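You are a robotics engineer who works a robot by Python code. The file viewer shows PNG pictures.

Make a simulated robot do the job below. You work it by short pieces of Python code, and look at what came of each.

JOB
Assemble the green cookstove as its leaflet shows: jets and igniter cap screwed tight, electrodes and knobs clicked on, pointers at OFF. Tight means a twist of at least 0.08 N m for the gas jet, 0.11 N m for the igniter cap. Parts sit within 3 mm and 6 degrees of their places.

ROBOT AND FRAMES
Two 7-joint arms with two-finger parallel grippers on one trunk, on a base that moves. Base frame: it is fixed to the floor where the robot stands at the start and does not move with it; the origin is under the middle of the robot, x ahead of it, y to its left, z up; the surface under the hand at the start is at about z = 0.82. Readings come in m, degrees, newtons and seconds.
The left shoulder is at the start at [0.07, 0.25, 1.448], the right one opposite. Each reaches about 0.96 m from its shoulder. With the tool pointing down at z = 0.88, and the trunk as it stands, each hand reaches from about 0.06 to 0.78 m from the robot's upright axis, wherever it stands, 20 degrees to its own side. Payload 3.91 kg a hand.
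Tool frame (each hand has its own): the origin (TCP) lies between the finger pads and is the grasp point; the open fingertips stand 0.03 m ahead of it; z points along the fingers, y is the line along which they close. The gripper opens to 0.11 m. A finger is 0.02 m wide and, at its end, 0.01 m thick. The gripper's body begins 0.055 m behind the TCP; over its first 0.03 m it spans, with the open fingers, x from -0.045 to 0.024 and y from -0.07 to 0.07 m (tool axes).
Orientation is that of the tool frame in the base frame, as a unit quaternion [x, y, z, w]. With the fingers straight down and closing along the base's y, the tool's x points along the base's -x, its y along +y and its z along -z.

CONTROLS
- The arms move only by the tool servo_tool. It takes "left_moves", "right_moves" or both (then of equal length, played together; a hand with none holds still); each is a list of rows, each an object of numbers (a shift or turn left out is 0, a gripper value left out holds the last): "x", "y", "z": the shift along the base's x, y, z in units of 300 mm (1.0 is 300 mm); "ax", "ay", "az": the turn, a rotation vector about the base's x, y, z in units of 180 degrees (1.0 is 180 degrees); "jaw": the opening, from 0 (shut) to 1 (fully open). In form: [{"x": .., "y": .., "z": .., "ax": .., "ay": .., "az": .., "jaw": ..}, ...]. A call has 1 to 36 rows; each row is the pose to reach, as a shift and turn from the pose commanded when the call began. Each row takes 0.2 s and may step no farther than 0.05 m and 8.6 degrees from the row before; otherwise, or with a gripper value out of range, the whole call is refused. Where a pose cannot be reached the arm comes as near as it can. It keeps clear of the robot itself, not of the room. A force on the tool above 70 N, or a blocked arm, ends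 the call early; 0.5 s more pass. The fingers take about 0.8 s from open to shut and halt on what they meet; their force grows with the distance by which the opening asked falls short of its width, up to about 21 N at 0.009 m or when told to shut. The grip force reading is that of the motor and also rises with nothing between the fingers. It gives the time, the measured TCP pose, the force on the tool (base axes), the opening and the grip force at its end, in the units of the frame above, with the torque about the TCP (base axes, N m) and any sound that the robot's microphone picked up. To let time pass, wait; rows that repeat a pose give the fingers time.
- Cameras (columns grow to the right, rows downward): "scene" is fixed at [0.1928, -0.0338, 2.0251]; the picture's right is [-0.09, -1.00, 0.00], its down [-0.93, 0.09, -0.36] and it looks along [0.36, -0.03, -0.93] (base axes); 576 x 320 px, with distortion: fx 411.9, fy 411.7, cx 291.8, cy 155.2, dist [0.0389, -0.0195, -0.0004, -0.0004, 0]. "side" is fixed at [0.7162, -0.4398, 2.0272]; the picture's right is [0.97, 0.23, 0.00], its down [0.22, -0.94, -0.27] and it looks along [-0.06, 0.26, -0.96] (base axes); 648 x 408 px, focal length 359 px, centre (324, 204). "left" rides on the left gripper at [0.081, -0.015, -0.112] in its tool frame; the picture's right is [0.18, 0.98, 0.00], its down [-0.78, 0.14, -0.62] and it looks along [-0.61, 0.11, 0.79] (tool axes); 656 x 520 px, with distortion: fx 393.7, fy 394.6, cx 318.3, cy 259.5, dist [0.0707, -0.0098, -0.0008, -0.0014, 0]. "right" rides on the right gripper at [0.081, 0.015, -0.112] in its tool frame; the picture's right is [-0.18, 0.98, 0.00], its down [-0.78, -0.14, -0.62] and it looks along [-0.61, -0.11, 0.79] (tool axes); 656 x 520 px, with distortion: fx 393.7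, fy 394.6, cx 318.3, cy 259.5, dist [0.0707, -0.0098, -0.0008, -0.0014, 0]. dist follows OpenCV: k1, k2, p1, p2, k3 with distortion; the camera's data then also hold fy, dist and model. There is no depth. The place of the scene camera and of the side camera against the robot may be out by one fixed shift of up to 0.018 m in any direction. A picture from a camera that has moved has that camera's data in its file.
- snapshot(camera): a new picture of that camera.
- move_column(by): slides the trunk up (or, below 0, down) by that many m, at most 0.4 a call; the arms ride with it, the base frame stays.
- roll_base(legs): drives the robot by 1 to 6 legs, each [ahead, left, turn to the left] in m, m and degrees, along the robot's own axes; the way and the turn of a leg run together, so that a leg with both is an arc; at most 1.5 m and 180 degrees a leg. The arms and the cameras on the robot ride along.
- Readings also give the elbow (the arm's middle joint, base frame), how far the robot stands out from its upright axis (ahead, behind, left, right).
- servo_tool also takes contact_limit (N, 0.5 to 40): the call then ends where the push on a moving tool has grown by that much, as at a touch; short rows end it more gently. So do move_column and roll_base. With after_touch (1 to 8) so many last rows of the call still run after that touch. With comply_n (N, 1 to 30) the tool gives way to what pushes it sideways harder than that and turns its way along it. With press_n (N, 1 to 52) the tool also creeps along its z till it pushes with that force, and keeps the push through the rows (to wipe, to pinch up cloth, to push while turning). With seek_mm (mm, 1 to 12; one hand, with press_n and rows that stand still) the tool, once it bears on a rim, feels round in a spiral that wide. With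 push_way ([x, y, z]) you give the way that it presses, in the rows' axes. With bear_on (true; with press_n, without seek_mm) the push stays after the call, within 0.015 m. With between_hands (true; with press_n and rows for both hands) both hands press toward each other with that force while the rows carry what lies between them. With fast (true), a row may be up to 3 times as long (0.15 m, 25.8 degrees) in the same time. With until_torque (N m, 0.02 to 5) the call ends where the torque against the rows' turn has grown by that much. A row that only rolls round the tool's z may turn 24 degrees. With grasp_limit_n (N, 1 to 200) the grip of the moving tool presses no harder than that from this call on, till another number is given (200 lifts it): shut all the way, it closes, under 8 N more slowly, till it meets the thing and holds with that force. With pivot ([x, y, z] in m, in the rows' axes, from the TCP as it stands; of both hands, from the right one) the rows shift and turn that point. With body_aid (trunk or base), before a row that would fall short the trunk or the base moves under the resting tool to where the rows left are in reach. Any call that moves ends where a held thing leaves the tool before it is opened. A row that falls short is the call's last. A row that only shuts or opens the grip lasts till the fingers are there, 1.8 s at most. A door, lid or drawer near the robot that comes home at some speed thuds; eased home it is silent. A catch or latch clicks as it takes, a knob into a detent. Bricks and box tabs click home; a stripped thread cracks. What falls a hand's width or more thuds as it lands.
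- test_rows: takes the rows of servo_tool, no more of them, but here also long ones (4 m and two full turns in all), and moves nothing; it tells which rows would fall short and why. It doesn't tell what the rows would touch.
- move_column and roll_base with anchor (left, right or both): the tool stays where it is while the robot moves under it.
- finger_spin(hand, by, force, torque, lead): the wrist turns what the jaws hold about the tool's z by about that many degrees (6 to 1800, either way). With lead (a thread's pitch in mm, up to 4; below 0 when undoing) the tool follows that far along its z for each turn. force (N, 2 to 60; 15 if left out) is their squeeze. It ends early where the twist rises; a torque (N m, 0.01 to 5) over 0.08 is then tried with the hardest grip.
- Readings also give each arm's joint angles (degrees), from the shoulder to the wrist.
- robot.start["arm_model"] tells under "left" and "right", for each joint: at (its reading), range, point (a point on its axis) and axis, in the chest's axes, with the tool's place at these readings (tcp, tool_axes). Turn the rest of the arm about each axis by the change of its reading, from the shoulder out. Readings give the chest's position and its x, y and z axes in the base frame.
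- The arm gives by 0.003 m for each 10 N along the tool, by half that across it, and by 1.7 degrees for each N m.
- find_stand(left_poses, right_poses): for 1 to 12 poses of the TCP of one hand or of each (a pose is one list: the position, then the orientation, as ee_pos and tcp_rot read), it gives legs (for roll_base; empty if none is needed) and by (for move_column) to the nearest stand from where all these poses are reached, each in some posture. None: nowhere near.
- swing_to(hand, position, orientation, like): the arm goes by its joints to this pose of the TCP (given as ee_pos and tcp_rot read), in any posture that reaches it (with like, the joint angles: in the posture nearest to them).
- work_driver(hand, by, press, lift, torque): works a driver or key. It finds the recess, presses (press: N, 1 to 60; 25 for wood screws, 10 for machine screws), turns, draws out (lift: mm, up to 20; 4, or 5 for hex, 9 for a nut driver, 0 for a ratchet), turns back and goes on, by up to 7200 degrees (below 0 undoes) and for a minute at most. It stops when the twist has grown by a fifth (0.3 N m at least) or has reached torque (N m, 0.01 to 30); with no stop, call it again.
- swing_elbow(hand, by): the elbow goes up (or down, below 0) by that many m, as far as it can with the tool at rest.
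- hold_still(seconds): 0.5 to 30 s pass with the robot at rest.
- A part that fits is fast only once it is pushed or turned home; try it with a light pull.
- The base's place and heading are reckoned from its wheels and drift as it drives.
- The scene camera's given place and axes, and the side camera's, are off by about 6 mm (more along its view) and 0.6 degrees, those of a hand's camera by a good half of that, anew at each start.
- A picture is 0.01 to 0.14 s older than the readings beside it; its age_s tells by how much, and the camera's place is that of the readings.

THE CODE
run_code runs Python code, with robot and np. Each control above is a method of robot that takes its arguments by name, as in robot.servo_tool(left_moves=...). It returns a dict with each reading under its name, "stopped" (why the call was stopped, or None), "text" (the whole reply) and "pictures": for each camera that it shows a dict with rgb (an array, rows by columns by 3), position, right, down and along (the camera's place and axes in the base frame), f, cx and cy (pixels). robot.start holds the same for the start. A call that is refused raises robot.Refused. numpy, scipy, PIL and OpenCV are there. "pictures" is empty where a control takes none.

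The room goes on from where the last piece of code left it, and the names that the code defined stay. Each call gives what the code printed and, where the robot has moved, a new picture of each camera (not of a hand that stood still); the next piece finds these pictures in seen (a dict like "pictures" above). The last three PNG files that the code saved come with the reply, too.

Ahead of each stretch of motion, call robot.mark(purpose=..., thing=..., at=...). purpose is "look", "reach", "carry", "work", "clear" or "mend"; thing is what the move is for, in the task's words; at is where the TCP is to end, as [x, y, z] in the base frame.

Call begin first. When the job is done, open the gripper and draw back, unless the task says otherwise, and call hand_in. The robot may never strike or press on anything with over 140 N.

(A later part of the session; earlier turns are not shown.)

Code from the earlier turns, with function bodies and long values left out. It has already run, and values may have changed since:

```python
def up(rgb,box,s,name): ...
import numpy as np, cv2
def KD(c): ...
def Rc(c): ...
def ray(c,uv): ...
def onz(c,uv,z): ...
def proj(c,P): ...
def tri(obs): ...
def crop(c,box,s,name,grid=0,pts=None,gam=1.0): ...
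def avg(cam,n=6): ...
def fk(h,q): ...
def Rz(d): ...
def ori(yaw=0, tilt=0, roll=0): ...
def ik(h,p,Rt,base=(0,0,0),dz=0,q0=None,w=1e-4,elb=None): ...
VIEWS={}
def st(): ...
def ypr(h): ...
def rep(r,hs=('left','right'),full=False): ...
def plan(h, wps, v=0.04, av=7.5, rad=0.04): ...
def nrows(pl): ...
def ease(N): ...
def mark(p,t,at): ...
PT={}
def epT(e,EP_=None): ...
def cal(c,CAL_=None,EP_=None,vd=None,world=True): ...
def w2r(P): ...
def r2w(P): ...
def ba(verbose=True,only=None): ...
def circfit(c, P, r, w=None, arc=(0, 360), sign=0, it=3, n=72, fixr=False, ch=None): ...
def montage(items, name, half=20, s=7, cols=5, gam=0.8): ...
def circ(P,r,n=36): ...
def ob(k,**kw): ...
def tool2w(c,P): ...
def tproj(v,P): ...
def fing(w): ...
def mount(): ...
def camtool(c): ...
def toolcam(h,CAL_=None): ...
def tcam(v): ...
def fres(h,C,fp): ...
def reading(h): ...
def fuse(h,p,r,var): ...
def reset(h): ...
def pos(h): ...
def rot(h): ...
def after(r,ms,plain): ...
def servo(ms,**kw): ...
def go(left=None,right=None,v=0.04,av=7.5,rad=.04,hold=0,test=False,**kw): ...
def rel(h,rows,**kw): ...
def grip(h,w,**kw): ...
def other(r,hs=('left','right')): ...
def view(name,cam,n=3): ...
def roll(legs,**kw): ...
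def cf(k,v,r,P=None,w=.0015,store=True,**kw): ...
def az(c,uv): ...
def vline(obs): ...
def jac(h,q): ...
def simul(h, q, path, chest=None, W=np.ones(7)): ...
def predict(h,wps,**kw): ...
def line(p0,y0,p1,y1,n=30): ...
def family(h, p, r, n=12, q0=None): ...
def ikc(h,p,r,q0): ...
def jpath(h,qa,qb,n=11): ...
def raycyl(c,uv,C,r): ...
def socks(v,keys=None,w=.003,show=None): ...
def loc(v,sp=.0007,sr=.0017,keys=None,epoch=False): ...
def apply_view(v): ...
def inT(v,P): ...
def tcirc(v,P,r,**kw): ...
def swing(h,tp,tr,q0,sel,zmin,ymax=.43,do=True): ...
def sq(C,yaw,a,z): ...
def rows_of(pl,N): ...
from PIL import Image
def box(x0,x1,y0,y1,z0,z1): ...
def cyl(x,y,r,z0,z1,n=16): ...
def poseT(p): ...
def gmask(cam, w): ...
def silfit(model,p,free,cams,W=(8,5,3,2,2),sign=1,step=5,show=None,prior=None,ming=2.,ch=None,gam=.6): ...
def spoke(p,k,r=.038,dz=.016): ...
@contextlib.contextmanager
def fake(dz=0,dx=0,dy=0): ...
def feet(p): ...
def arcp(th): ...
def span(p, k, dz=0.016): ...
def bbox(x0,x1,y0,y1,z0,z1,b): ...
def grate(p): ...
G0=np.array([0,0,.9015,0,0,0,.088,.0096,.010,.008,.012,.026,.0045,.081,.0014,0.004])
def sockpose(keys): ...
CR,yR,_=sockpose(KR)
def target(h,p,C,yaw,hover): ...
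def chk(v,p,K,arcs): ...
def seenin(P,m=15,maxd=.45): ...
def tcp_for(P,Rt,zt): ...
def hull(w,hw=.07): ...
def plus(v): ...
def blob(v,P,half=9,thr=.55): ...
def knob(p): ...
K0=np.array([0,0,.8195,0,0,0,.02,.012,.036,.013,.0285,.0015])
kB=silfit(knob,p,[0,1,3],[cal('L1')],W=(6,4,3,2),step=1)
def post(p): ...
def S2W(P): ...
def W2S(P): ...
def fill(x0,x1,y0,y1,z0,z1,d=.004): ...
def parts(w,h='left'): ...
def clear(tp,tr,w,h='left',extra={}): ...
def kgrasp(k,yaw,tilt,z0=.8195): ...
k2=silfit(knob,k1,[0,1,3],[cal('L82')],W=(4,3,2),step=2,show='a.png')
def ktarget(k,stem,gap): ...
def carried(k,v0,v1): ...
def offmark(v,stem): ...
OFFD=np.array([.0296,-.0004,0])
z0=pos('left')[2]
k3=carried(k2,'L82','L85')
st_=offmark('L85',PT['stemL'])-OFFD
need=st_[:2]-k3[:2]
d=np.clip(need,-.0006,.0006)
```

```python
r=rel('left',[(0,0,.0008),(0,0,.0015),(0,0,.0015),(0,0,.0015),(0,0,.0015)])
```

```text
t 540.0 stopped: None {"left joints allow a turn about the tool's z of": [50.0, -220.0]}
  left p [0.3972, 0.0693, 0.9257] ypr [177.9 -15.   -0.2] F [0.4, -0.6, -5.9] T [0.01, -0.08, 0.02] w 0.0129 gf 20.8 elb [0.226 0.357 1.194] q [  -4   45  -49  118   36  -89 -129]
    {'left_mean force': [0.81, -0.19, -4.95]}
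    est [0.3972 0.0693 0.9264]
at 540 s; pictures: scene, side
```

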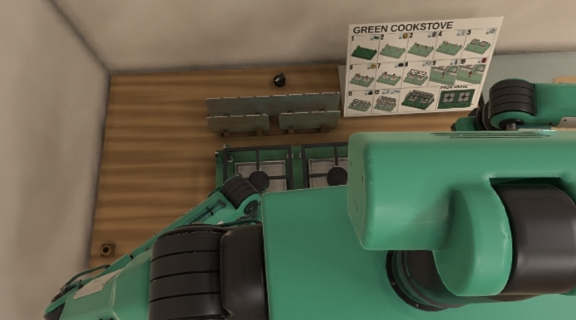

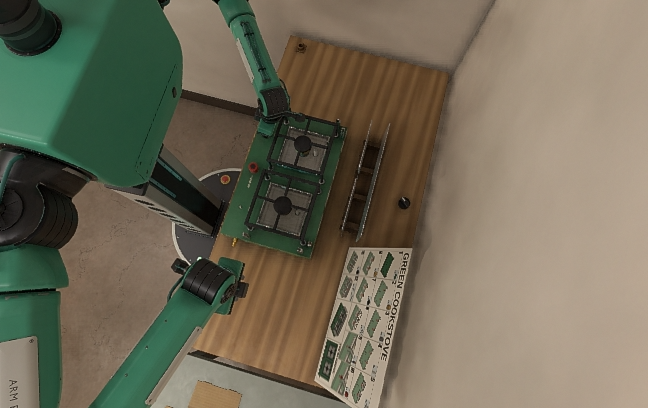

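```python
mark('clear','knob',[.397,.069,1.02])
r=rel('left',[(0,0,-.001),(0,0,-.001,0,.028)])
r=rel('left',[(0,0,.01),(0,0,.035),(0,0,.065),(0,0,.085)])
view('L86','left'); c=cal('L86')
p=K0.copy(); p[:4]=[*PT['stemL'][:2],.880,-2.3]
kk=silfit(knob,p,[0,1,2,3],[c],W=(4,3,2),step=2,show='a.png')
t=toolcam('left')
for u in[(40,267),(600,342),(0,304),(656,420)]: print(u,onz(t,u,-.055))
print(onz(t,(168,277),-.052),onz(t,(218,281),-.052))
c=cal(view('D3','side')); crop(c,(330,90,470,290),6,'b.png',grid=10,gam=.8)
```

```text
t 540.7 stopped: None {"left joints allow a turn about the tool's z of": [50.0, -220.0]}
  left p [0.3966, 0.0672, 0.9263] ypr [177.9 -15.   -0.2] F [-0.9, 0.1, -0.3] T [0.01, 0.03, 0.0] w 0.0283 gf 0.0 elb [0.226 0.357 1.194] q [  -4   45  -49  118   36  -89 -129]
    est [0.397  0.0685 0.9257]
t 542.0 stopped: None {"left joints allow a turn about the tool's z of": [60.0, -320.0]}
  left p [0.3967, 0.0695, 1.0112] ypr [178.  -15.   -0.2] F [0.9, 0.6, -0.5] T [-0.02, -0.04, -0.01] w 0.0283 gf 0.1 elb [0.236 0.374 1.215] q [  -3   49  -45  131   42  -99 -124]
    est [0.3969 0.069  1.0109]
   view L86 cam-derived [0.3962 0.0677 1.0114] est [0.3967 0.0686 1.0111]
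fit [ 0.3908  0.0688  0.8807 -1.6669  0.      0.      0.0198  0.0132  0.0386  0.013   0.0272  0.0015] n 95 med 0.15 sd [0.39 0.06 0.58 0.75]
(40, 267) [ 0.0226 -0.055  -0.055 ]
(600, 342) [ 0.0225  0.0559 -0.055 ]
(0, 304) [ 0.0117 -0.0641 -0.055 ]
(656, 420) [-0.0015  0.0865 -0.055 ]
[ 0.0213 -0.0342 -0.052 ] [ 0.022  -0.0247 -0.052 ]
at 542 s; pictures: scene, left, side, a.png, b.png
```

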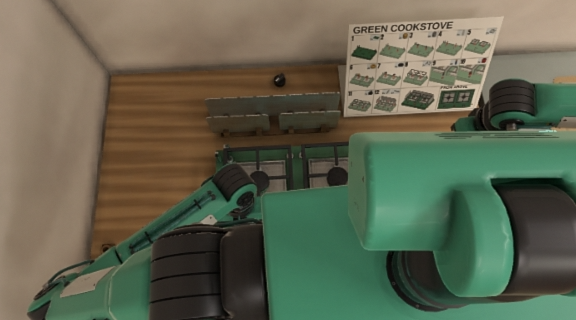

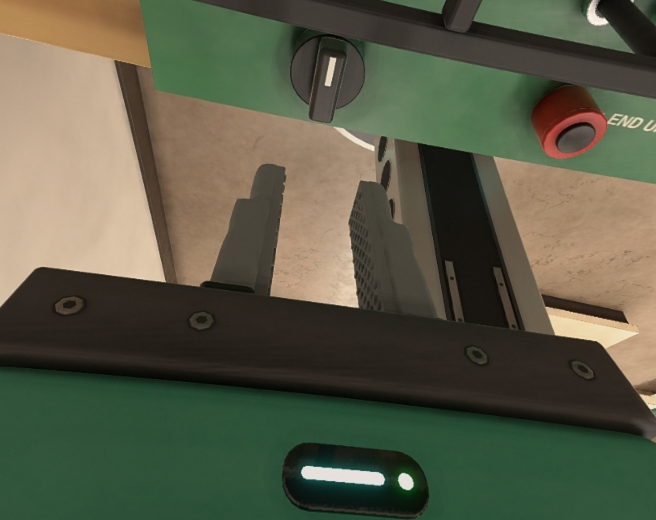

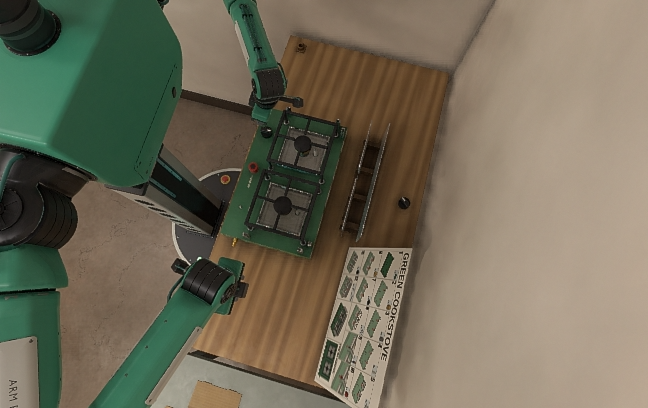

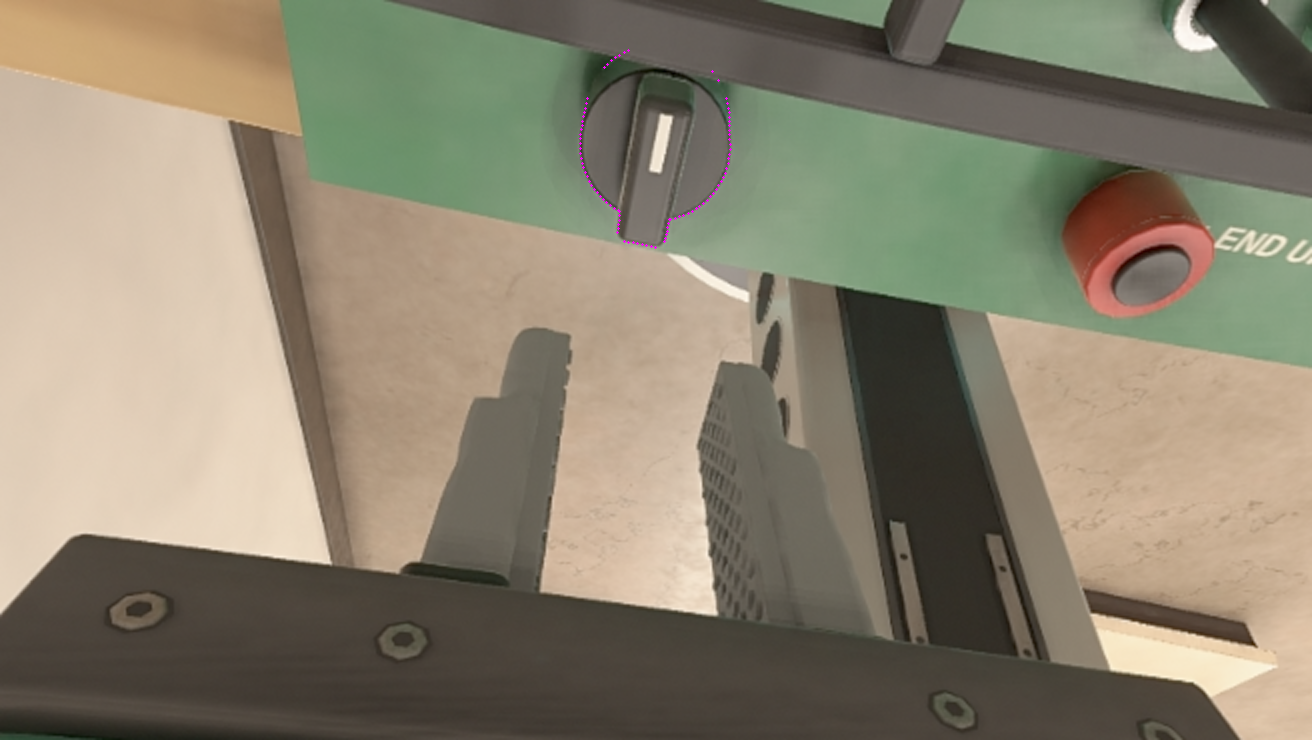

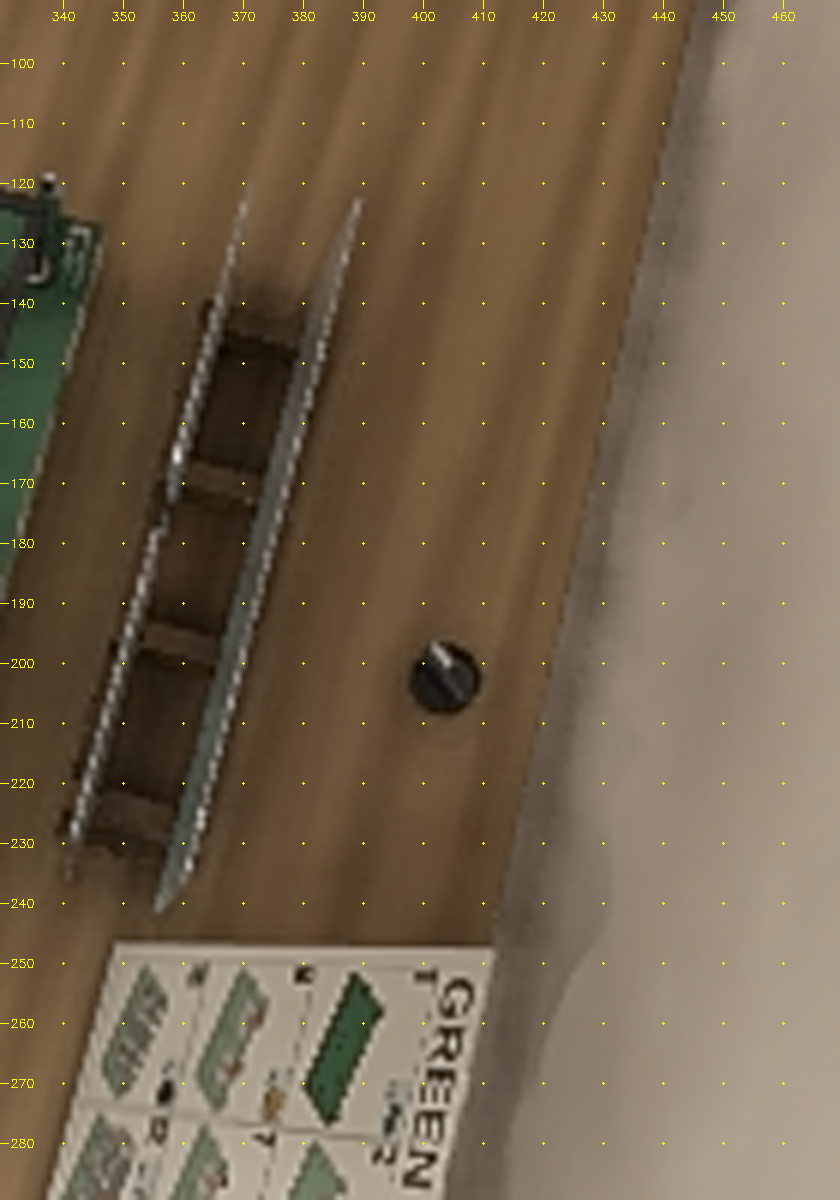

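```python
kB[3]=130
gk,Rk=kgrasp(kB,kB[3]+180,10); print(gk)
wl=[([.55,.04,1.05],ori(225,12),None),(gk+[-.005,.005,.185],Rk,.03)]
o=predict('left',wl); assert o[:,8].max()<.44
mark('reach','knob',gk)
go(left=wl)
r=robot.move_column(by=-.075); other(r); print(r['chest position'])
view('L87','left')
k1=silfit(knob,kB,[0,1,3],[cal('L87')],W=(8,6,4,3,2),step=2,show='a.png')
```

```text
[ 0.9002 -0.0479  0.8651]
pred q [ 42.   1. -20.  58.  20. -90. -33.] elbow [0.519 0.082 1.203] max y 0.373 min z 1.135 err 0.0000
t 547.1 stopped: None {"left joints allow a turn about the tool's z of": [160.0, -170.0]}
  left p [0.8968, -0.0426, 1.0501] ypr [-50.4 -10.1  -0.1] F [-0.7, -0.1, -0.2] T [0.0, -0.01, -0.02] w 0.0298 gf 0.1 elb [0.524 0.107 1.209] q [ 43   5 -27  60  26 -89 -30]
    est [ 0.8967 -0.0426  1.0501]
t 548.6 stopped: None 
  left p [0.8961, -0.0426, 0.9756] ypr [-50.2 -10.3  -0. ] F [-0.2, -0.1, 0.1] T [0.03, -0.02, -0.01] w 0.0298 gf 0.1 elb [0.523 0.105 1.133] q [ 43   4 -26  60  26 -89 -30]
  right p [0.5006, -0.4489, 1.085] ypr [-0.  -0.2  0.1] F [-0.4, -0.7, -0.2] T [0.0, -0.01, -0.01] w 0.0399 gf 0.1 elb [ 0.388 -0.79   1.375] q [  79   71 -109  142 -116   76 -105]
[0.1725, -0.1694, 1.4104]
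   view L87 cam-derived [ 0.8967 -0.0431  0.974 ] est [ 0.8964 -0.0429  0.9748]
fit [  0.9038  -0.0523   0.8195 135.6348   0.       0.       0.0198   0.0132   0.0386   0.013    0.0272   0.0015] n 110 med 0.19 sd [0.05 0.06 1.01]
at 549 s; pictures: scene, right, left, side, a.png
```

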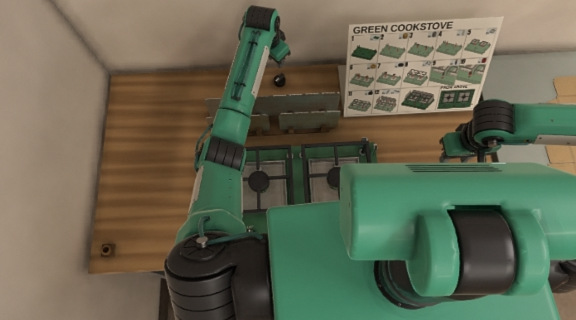

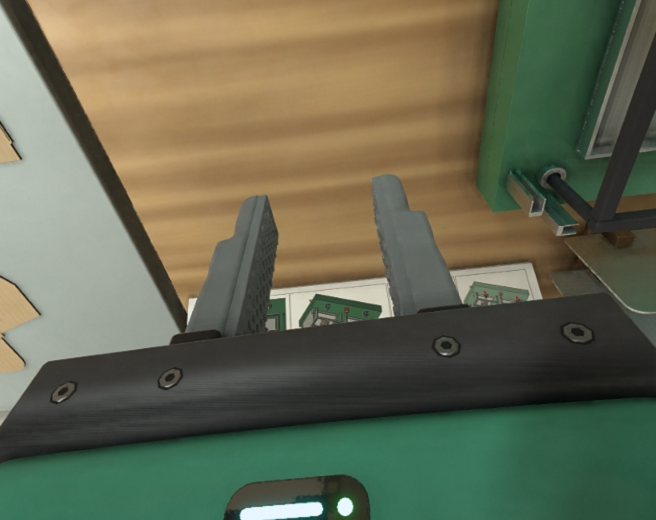

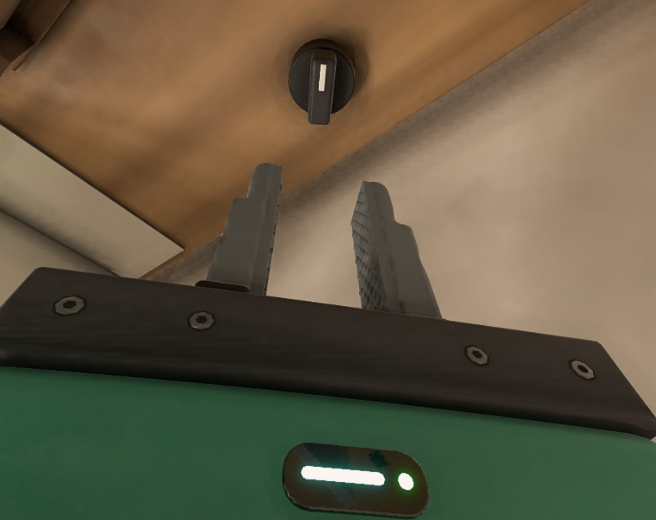

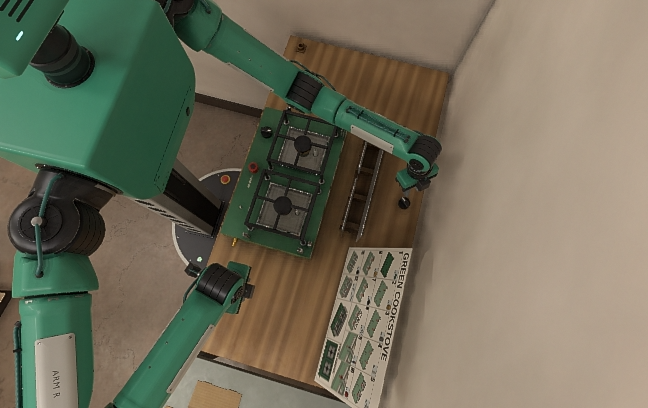

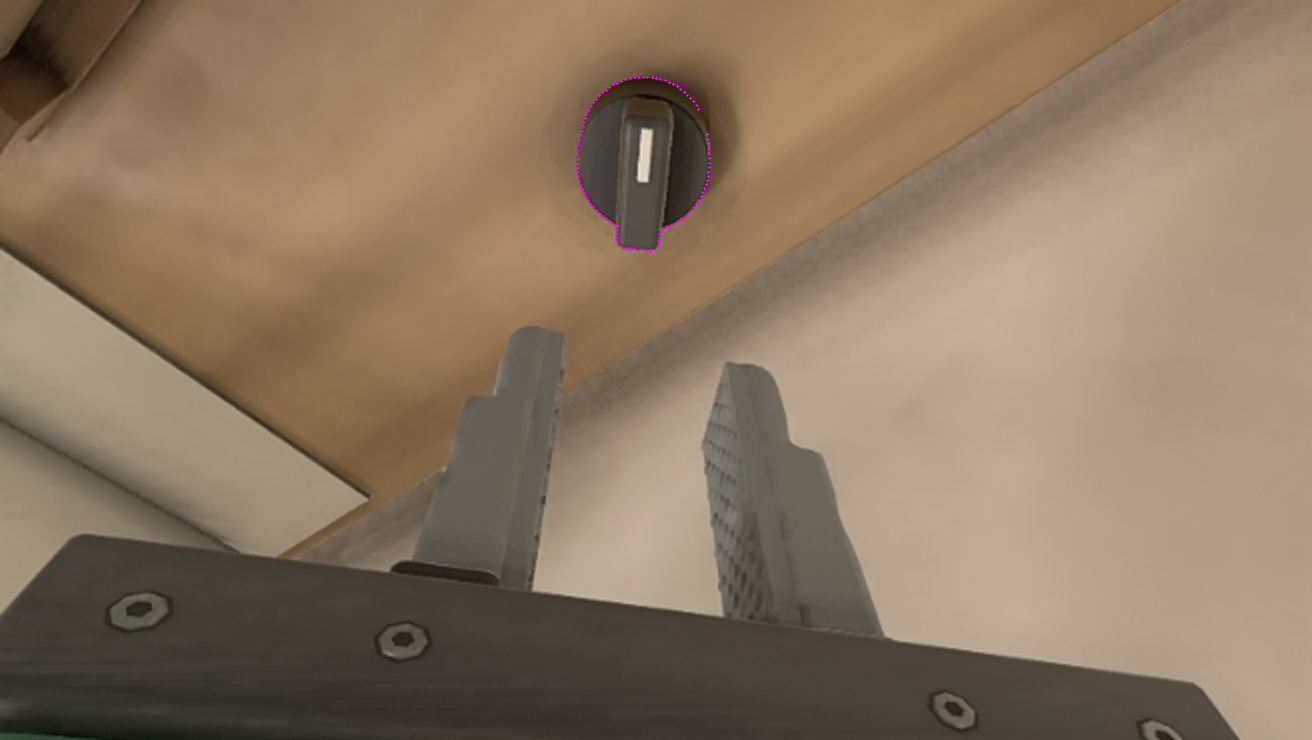

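```python
view('R21','right')
print('table edge',onz(cal('L87'),(591,0),.8195),onz(cal('L87'),(284,196),.8195))
gk,Rk=kgrasp(k1,k1[3]+180,8); print(gk)
t=go(left=[(gk+[0,0,.03],Rk,None),(gk,None,None)],test=True); assert 'every row' in t
go(left=[(gk+[0,0,.032],Rk,None)],v=.03)
r=go(left=[(gk,None,None)],v=.006,contact_limit=5)
assert r['stopped'] is None
grip('left',0)
view('L88','left')
k2=silfit(knob,k1,[0,1,3],[cal('L88')],W=(5,4,3,2),step=2,show='a.png')
k2[3]=ypr('left')[0]+180
tp,tr=ktarget(k2,PT['stemR'],.004); print(tp)
p0=pos('left')
wl=[(p0+[0,0,.08],None,None),(p0+[-.03,0,.17],None,None),([.55,-.15,1.04],ori(-140,8),None),([tp[0]+.01,tp[1],1.03],tr,None),(tp+[0,0,.035],None,None)]
o=predict('left',wl+[(tp-[0,0,.015],None,None)],rad=.03); print(np.round(o[::5],2)); go(left=wl+[(tp-[0,0,.015],None,None)],test=True,rad=.03)
```

```text
view R21 cam-derived [ 0.5008 -0.4508  1.0843] est [ 0.5007 -0.4498  1.0847]
table edge [0.9665 0.0803 0.8195] [ 0.9586 -0.1369  0.8195]
[ 0.9008 -0.0494  0.865 ]
4 every row is in reach
t 549.8 stopped: None {"left joints allow a turn about the tool's z of": [150.0, -210.0]}
  left p [0.9007, -0.0485, 0.8971] ypr [-44.3  -7.9   0. ] F [-0.4, 0.6, 0.1] T [-0.01, -0.03, -0.02] w 0.0298 gf 0.0 elb [0.525 0.08  1.133] q [ 44   1 -27  45  22 -78 -27]
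    est [ 0.9007 -0.0489  0.897 ]
t 551.7 stopped: None {"left joints allow a turn about the tool's z of": [150.0, -210.0]}
  left p [0.9013, -0.0495, 0.8661] ypr [-44.4  -7.9   0.1] F [0.0, -0.2, 0.1] T [-0.02, 0.02, -0.06] w 0.0298 gf 0.2 elb [0.53  0.069 1.14 ] q [ 45  -1 -27  38  22 -73 -28]
    est [ 0.901  -0.0494  0.8654]
t 552.3 stopped: None {"left joints allow a turn about the tool's z of": [150.0, -210.0]}
  left p [0.9008, -0.0495, 0.8661] ypr [-44.4  -7.9   0.1] F [0.3, -0.2, -0.2] T [0.0, 0.01, 0.0] w 0.0132 gf 20.9 elb [0.53  0.072 1.139] q [ 45  -1 -27  38  22 -73 -28]
    {'left_mean force': [-0.17, -0.14, -0.09]}
    est [ 0.9009 -0.0494  0.8656]
   view L88 cam-derived [ 0.9007 -0.0504  0.8654] est [ 0.9009 -0.0497  0.8655]
fit [  0.9035  -0.0525   0.8195 136.642    0.       0.       0.0198   0.0132   0.0386   0.013    0.0272   0.0015] n 69 med 0.12 sd [0.04 0.05 1.03]
[ 0.3827 -0.2069  0.941 ]
pred q [  26.   14.  -87.  115.   36. -101.  -89.] elbow [0.412 0.159 1.059] max y 0.176 min z 1.059 err 0.0000
[[  45.44   -1.01  -26.98   35.58   22.4   -71.81  -28.85    0.54    0.06    1.14    0.  ]
 [  44.05    1.42  -26.71   48.8    22.57  -82.37  -25.83    0.53    0.08    1.14    0.  ]
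 [  42.62    3.63  -26.07   62.78   23.24  -93.65  -22.42    0.52    0.1     1.13    0.  ]
 [  34.01    8.96  -31.56   89.37   31.39 -107.53  -37.44    0.47    0.13    1.09    0.  ]
 [  28.12   15.89  -56.51  118.23   44.81 -114.45  -69.71    0.43    0.17    1.07    0.  ]
 [  30.     11.93  -75.96  124.7    44.9  -114.89  -80.41    0.44    0.14    1.07    0.  ]
 [  28.56   11.82  -82.5   122.63   40.92 -110.8   -84.6     0.43    0.14    1.07    0.  ]
 [  27.04   13.37  -85.05  118.75   37.63 -105.33  -86.84    0.42    0.15    1.06    0.  ]]
27 every row is in reach
at 552 s; pictures: scene, left, side, a.png
```

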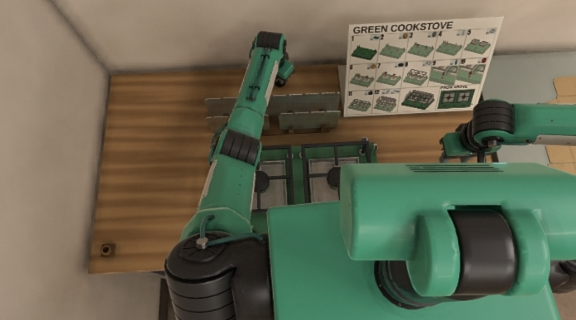

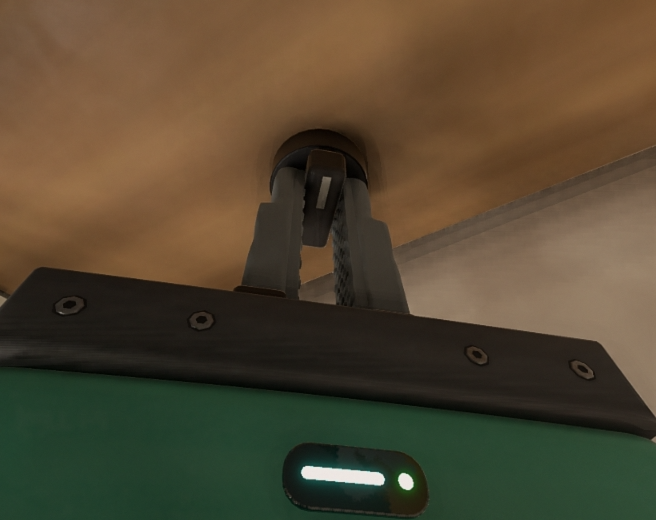

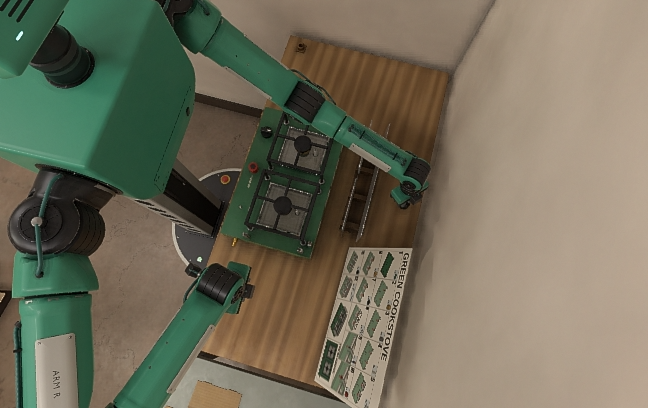

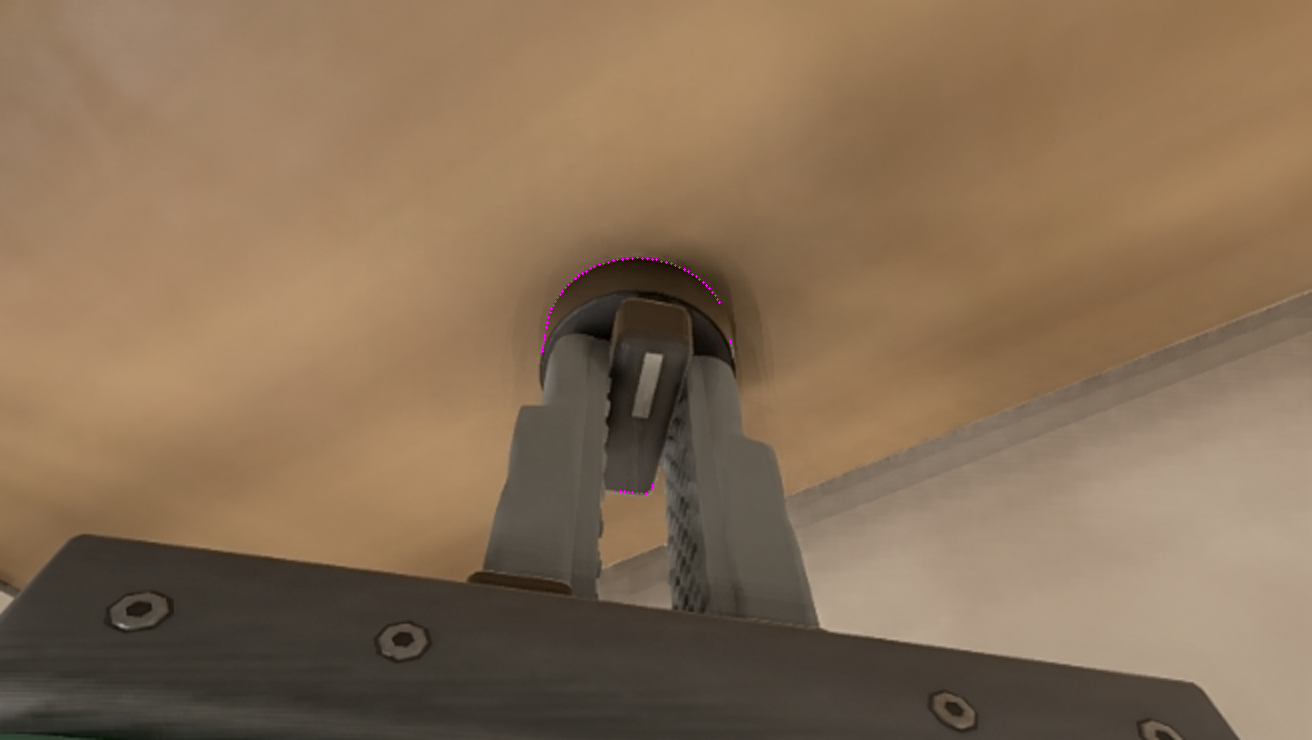

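```python
mark('carry','knob',tp-[0,0,.015])
r=robot.move_column(by=.075); other(r)
p0=pos('left')
wl=[(p0+[-.01,0,.05],None,None),(p0+[-.04,0,.10],None,None),([.55,-.15,1.04],ori(-140,8),None),([tp[0]+.005,tp[1],1.03],tr,None),(tp+[0,0,.03],None,None)]
o=predict('left',wl+[(tp-[0,0,.015],None,None)],rad=.03); t=go(left=wl+[(tp-[0,0,.015],None,None)],test=True,rad=.03); assert 'every row' in t and o[:,9].min()>1.1
go(left=wl,rad=.03,hold=1)
view('L89','left'); c=cal('L89')
k3=carried(k2,'L88','L89'); k3f=silfit(knob,k3,[0,1],[c],W=(3,2),step=2)
st_=offmark('L89',PT['stemR'])-OFFD; print('knob',k3[:6],'stem by OFF',st_,'direct',onz(c,blob('L89',PT['stemR'],half=5),.891))
crop(c,(240,30,400,260),5,'a.png',gam=.6,pts=np.vstack([proj(c,circ(PT['stemR'],.0022,12)),proj(c,circ([*PT['stemR'][:2],.88],.003,12))]))
```

```text
t 553.8 stopped: None 
  left p [0.9008, -0.0508, 0.9395] ypr [-44.4  -7.8   0.2] F [-0.4, 1.3, -1.1] T [-0.03, -0.02, 0.03] w 0.0132 gf 21.2 elb [0.528 0.069 1.216] q [ 45  -1 -27  37  22 -72 -28]
  right p [0.5022, -0.4502, 1.1588] ypr [-0.1 -0.1  0.1] F [-0.1, 1.0, 0.2] T [-0.02, -0.02, -0.03] w 0.0399 gf 0.0 elb [ 0.386 -0.789  1.45 ] q [  79   71 -108  142 -116   75 -105]
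pred q [ 18.  14. -84. 105.  28. -94. -97.] elbow [0.367 0.161 1.115] max y 0.180 min z 1.115 err 0.0000
26 every row is in reach
t 559.2 stopped: None {"left joints allow a turn about the tool's z of": [130.0, -190.0]}
  left p [0.3826, -0.2064, 0.9715] ypr [177.8  -7.9  -0.1] F [0.3, -0.7, -0.1] T [-0.01, -0.01, -0.04] w 0.0131 gf 21.1 elb [0.411 0.165 1.132] q [ 26  14 -89 112  34 -97 -90]
    est [ 0.3826 -0.2064  0.9715]
   view L89 cam-derived [ 0.3827 -0.2063  0.9717] est [ 0.3827 -0.2063  0.9716]
fit [ 0.3789 -0.206   0.9256 -2.281  -0.0384  0.1733  0.0198  0.0132  0.0386  0.013   0.0272  0.0015] n 73 med 0.21 sd [0.04 0.05]
knob [ 0.3788 -0.2058  0.9256 -2.281  -0.0384  0.1733] stem by OFF [ 0.3708 -0.2164  0.8797] direct [ 0.3817 -0.2077  0.891 ]
at 559 s; pictures: scene, right, left, side, a.png
```

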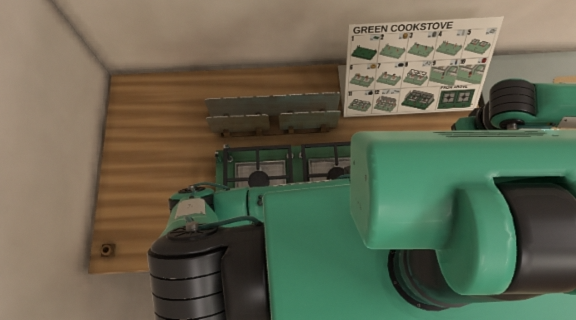

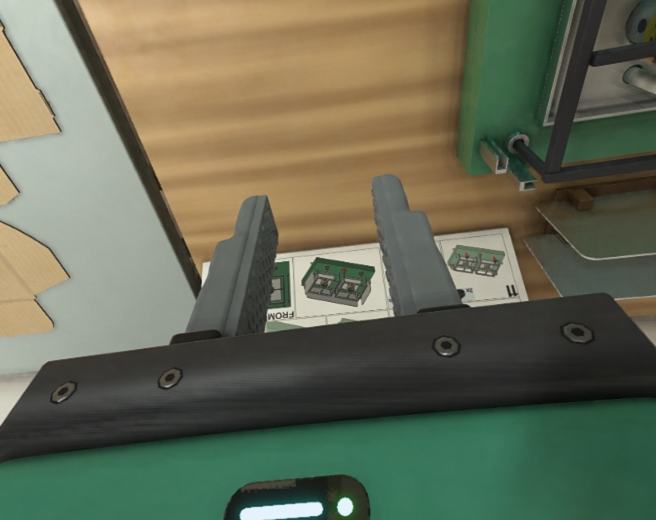

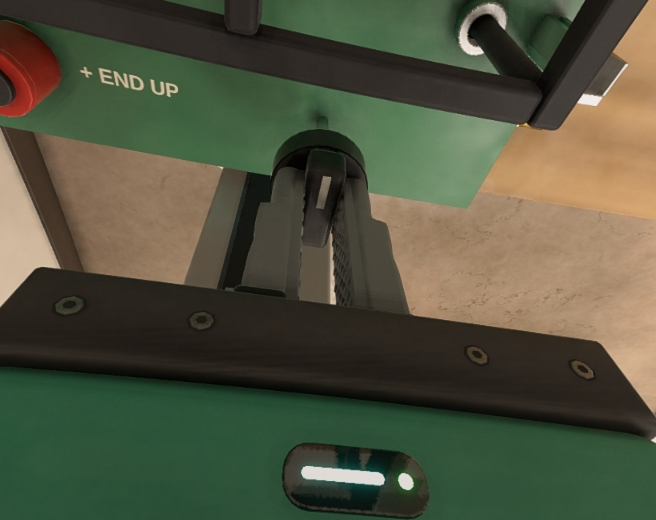

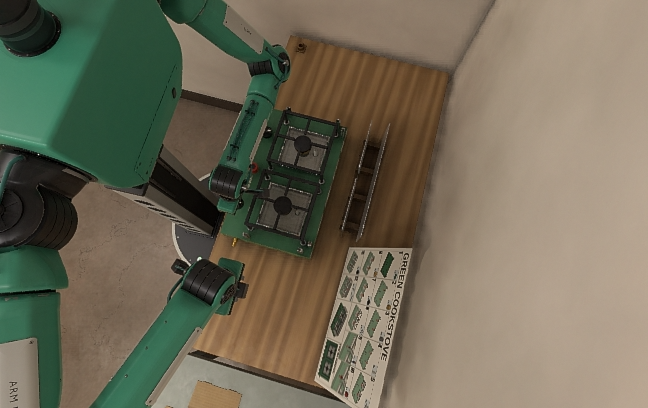

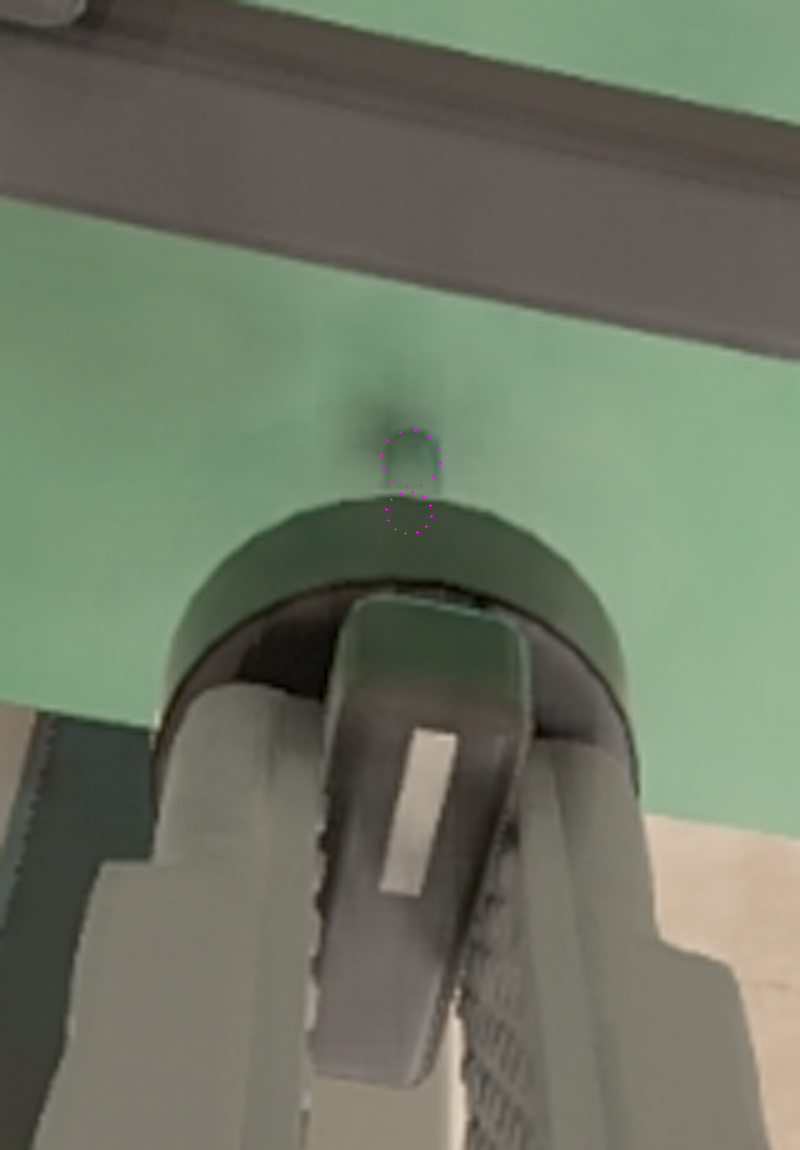

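```python
pl0=plus('L89'); print(pl0)
r=rel('left',[(0,-.0002,z) for z in(-.006,-.015,-.024,-.030,-.032,-.032)])
view('L90','left')
k3=carried(k2,'L88','L90'); st_=PT['stemR']+[0,-.0001,0]+plus('L90')-pl0; st2=offmark('L90',PT['stemR'])-OFFD; print('knob',k3[:6],'stem',st_,st2,'need',st_[:2]-k3[:2])
```

```text
[ 0.3838 -0.0954  0.8803]
t 560.5 stopped: None {"left joints allow a turn about the tool's z of": [130.0, -200.0]}
  left p [0.383, -0.2063, 0.9414] ypr [177.8  -7.9  -0. ] F [-0.1, 0.9, 0.0] T [-0.01, 0.02, 0.04] w 0.0131 gf 21.0 elb [0.405 0.166 1.132] q [ 25  15 -90 108  33 -93 -91]
    est [ 0.3828 -0.2064  0.9403]
   view L90 cam-derived [ 0.3825 -0.2051  0.9406] est [ 0.3827 -0.2061  0.9404]
knob [ 0.3789 -0.2056  0.8943 -2.2717 -0.0338  0.1492] stem [ 0.3798 -0.2058  0.891 ] [ 0.3814 -0.2071  0.8797] need [ 0.0009 -0.0002]
at 561 s; pictures: scene, left, side
```

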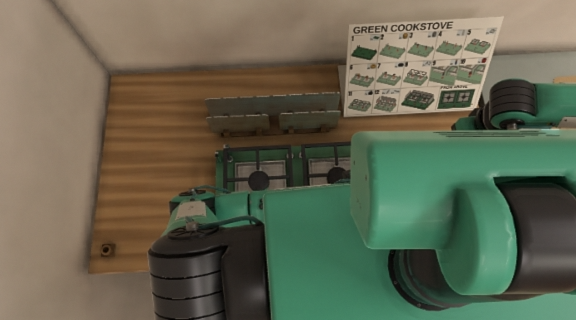

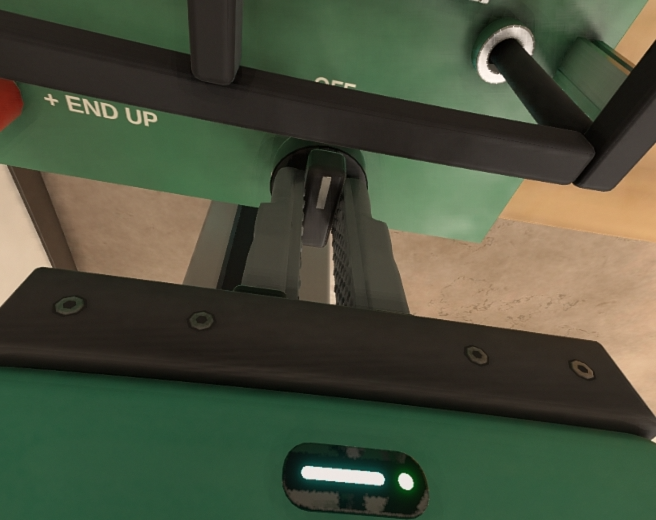

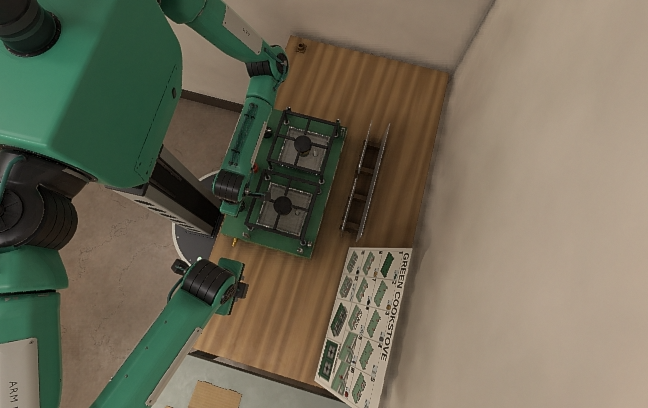

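```python
for v in('L89','L90'):
    c=cal(v); P_,r_,e,E=circfit(c,PT['sFR'],.0093,w=.002,arc=(-30,170),sign=-1); print(v,P_-PT['sFR'],r_,e, plus(v))
    g=G0.copy(); g[:4]=[CR[0],CR[1],.962,yR]; silfit(grate,g,[0,1,2,3],[c],W=(5,3,2))
```

```text
L89 [-0.0005 -0.0001  0.    ] 0.009052109133500968 7.957621345601028e-05 [ 0.3838 -0.0954  0.8803]
fit [ 0.5222 -0.1818  0.9612 -2.4183  0.      0.      0.088   0.0096  0.01    0.008   0.012   0.026   0.0045  0.081   0.0014  0.004 ] n 267 med 0.14 sd [0.04 0.07 0.1  0.03]
L90 [0.0004 0.0007 0.    ] 0.00907084019816203 3.8940032526216424e-05 [ 0.3848 -0.0946  0.8803]
fit [ 0.5223 -0.1786  0.9624 -1.4176  0.      0.      0.088   0.0096  0.01    0.008   0.012   0.026   0.0045  0.081   0.0014  0.004 ] n 158 med 0.27 sd [0.04 0.05 0.04 0.06]
at 561 s; pictures: none, as the robot has not moved
```

```python
mark('work','knob',[.3833,-.2064,.926])
d=(.0006,-.0001); z0=pos('left')[2]
r=rel('left',[(d[0],d[1],-.001)]+[(d[0],d[1],-.0025-.0016*i) for i in range(7)]+[(d[0],d[1],-.0135-.001*i) for i in range(6)],contact_limit=9)
print('knob bottom',k3[2]-(z0-pos('left')[2]))
```

```text
t 564.1 stopped: stopped in row 14 (left hand): the force on the tool changed by as much as was asked; the commanded pose now lies on the row's line, as far along as the tool got {"left joints allow a turn about the tool's z of": [120.0, -200.0], 'heard': 'snap'}
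  left p [0.3833, -0.2069, 0.9252] ypr [177.8  -7.8   0. ] F [0.2, -0.8, -1.1] T [-0.08, 0.01, 0.02] w 0.0131 gf 20.3 elb [0.4   0.167 1.13 ] q [ 25  15 -90 105  32 -90 -92]
    est [ 0.3833 -0.2069  0.9252]
knob bottom 0.8791616997740299
at 564 s; pictures: scene, left, side
```

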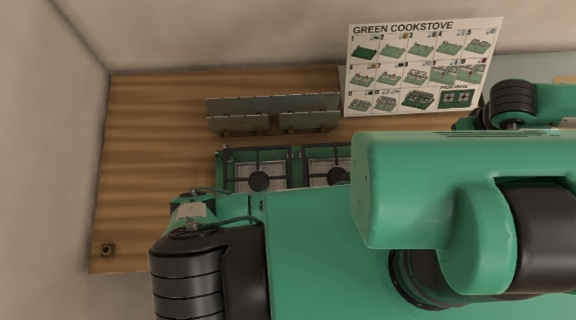

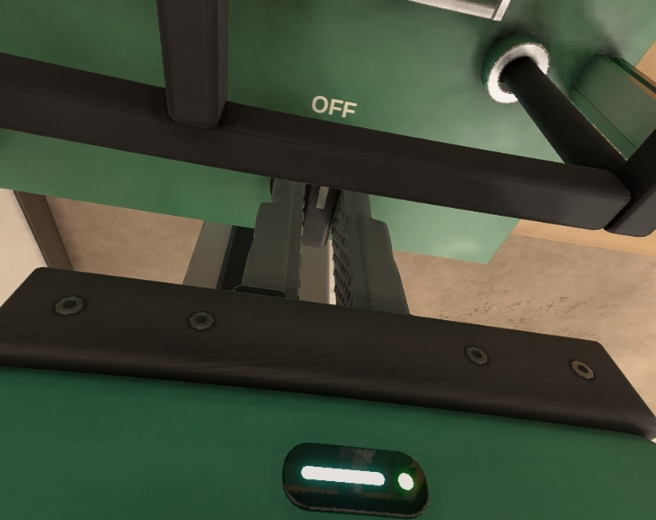

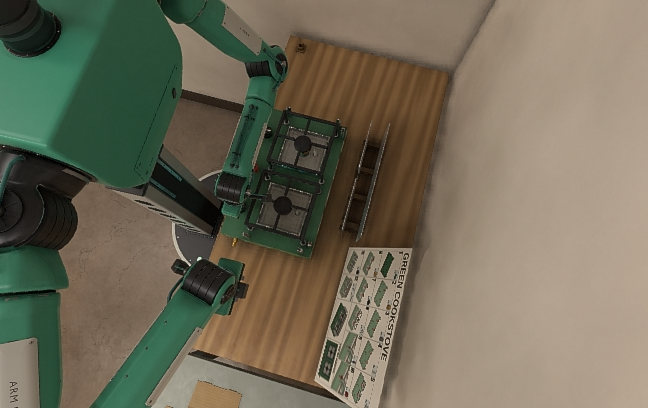

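```python
r=rel('left',[(0,0,.0007)]*4)
```

```text
t 565.0 stopped: None {"left joints allow a turn about the tool's z of": [120.0, -200.0]}
  left p [0.3833, -0.2069, 0.9252] ypr [177.8  -7.8   0. ] F [0.1, -1.2, -1.0] T [-0.07, -0.01, -0.03] w 0.0131 gf 21.1 elb [0.4   0.167 1.13 ] q [ 25  15 -90 105  32 -90 -92]
    {'left_mean force': [0.12, -1.15, -1.36]}
    est [ 0.3833 -0.2069  0.9255]
at 565 s; pictures: scene, side
```

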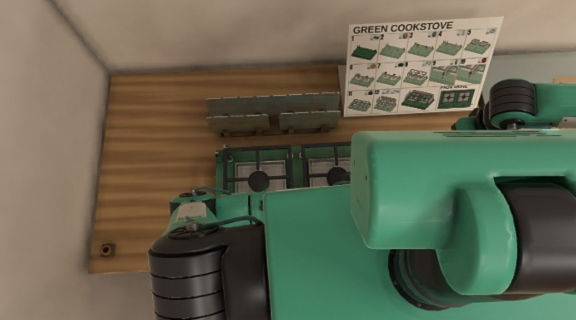

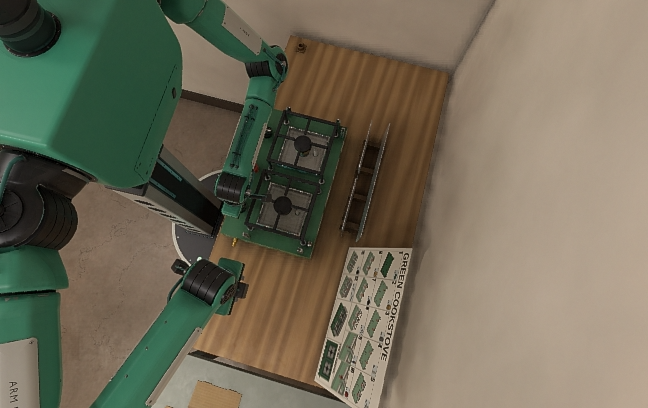

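```python
r=rel('left',[(0,0,.0007)]*4)
```

```text
t 565.9 stopped: None {"left joints allow a turn about the tool's z of": [120.0, -200.0]}
  left p [0.3833, -0.2068, 0.9252] ypr [177.8  -7.8   0.1] F [-0.7, -3.7, -4.7] T [-0.1, 0.0, -0.03] w 0.0131 gf 20.7 elb [0.4   0.167 1.13 ] q [ 25  15 -90 105  32 -90 -92]
    {'left_mean force': [0.1, -3.34, -5.24]}
    est [ 0.3833 -0.2069  0.9259]
at 566 s; pictures: scene, side
```

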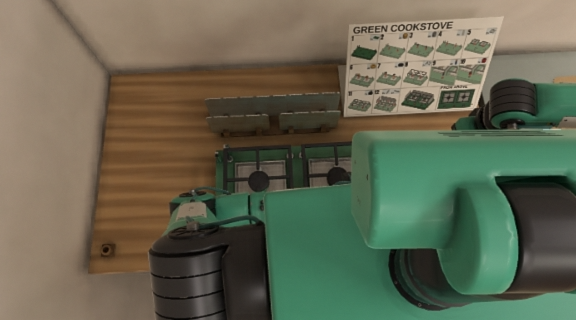

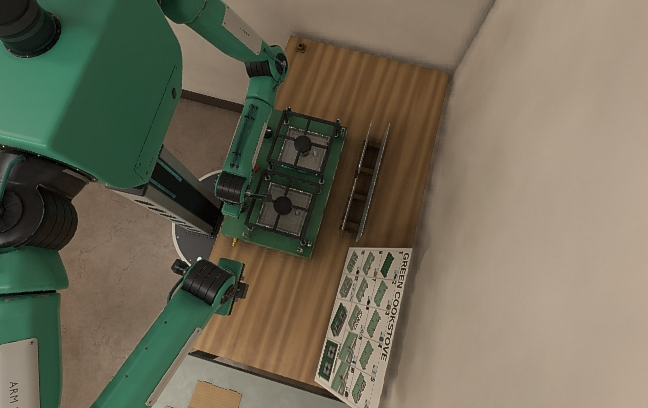

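```python
mark('clear','knob',[.383,-.207,1.02])
r=rel('left',[(0,0,-.001),(0,0,-.001,0,.028)])
r=rel('left',[(0,0,.01),(0,0,.035),(0,0,.068),(0,0,.095)])
view('L91','left'); c=cal('L91')
p=K0.copy(); p[:4]=[*PT['stemR'][:2],.880,-2.3]
kk=silfit(knob,p,[0,1,2,3],[c],W=(4,3,2),step=2)
for P in([.735,.17,.94],[.727,-.01,.94],[.726,-.04,.94],[.72,-.215,.94],[.79,.176,.94],[.779,-.215,.94]):
    print(P,[(round(float(d),2),v) for d,v,u in seenin(P,m=8,maxd=.6)])
Image.fromarray(np.vstack([np.hstack([crop(VIEWS[v],(0,0,656,370),1,None,gam=.8) for v in row]) for row in(('L1','R1'),('L0','L44'),('R6','R21'))])).save('a.png')
crop(VIEWS['R7'],(470,170,656,310),7,'b.png')
```

```text
t 566.8 stopped: None {"left joints allow a turn about the tool's z of": [120.0, -200.0]}
  left p [0.3826, -0.2053, 0.9261] ypr [177.8  -7.9   0.1] F [-0.7, 0.9, 0.5] T [-0.01, -0.02, -0.03] w 0.0282 gf 0.1 elb [0.4   0.167 1.13 ] q [ 25  15 -90 106  32 -90 -92]
    est [ 0.3831 -0.2065  0.9252]
t 568.0 stopped: None {"left joints allow a turn about the tool's z of": [130.0, -280.0]}
  left p [0.3808, -0.2057, 1.0203] ypr [177.8  -7.8   0.1] F [-0.8, 0.0, -0.5] T [0.02, 0.03, 0.02] w 0.0282 gf 0.0 elb [0.423 0.16  1.141] q [  28   14  -87  118   38 -103  -86]
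    est [ 0.3821 -0.2061  1.0202]
   view L91 cam-derived [ 0.3829 -0.2068  1.02  ] est [ 0.3823 -0.2063  1.0202]
fit [ 0.3797 -0.2065  0.8801 -1.9151  0.      0.      0.0198  0.0132  0.0386  0.013   0.0272  0.0015] n 109 med 0.17 sd [0.16 0.06 0.4  0.89]
[0.735, 0.17, 0.94] [(0.27, 'L1')]
[0.727, -0.01, 0.94] []
[0.726, -0.04, 0.94] []
[0.72, -0.215, 0.94] [(0.27, 'R2'), (0.36, 'R1')]
[0.79, 0.176, 0.94] [(0.06, 'L26'), (0.1, 'L25'), (0.3, 'L1')]
[0.779, -0.215, 0.94] [(0.33, 'R2'), (0.4, 'R1')]
at 568 s; pictures: scene, left, side, a.png, b.png
```

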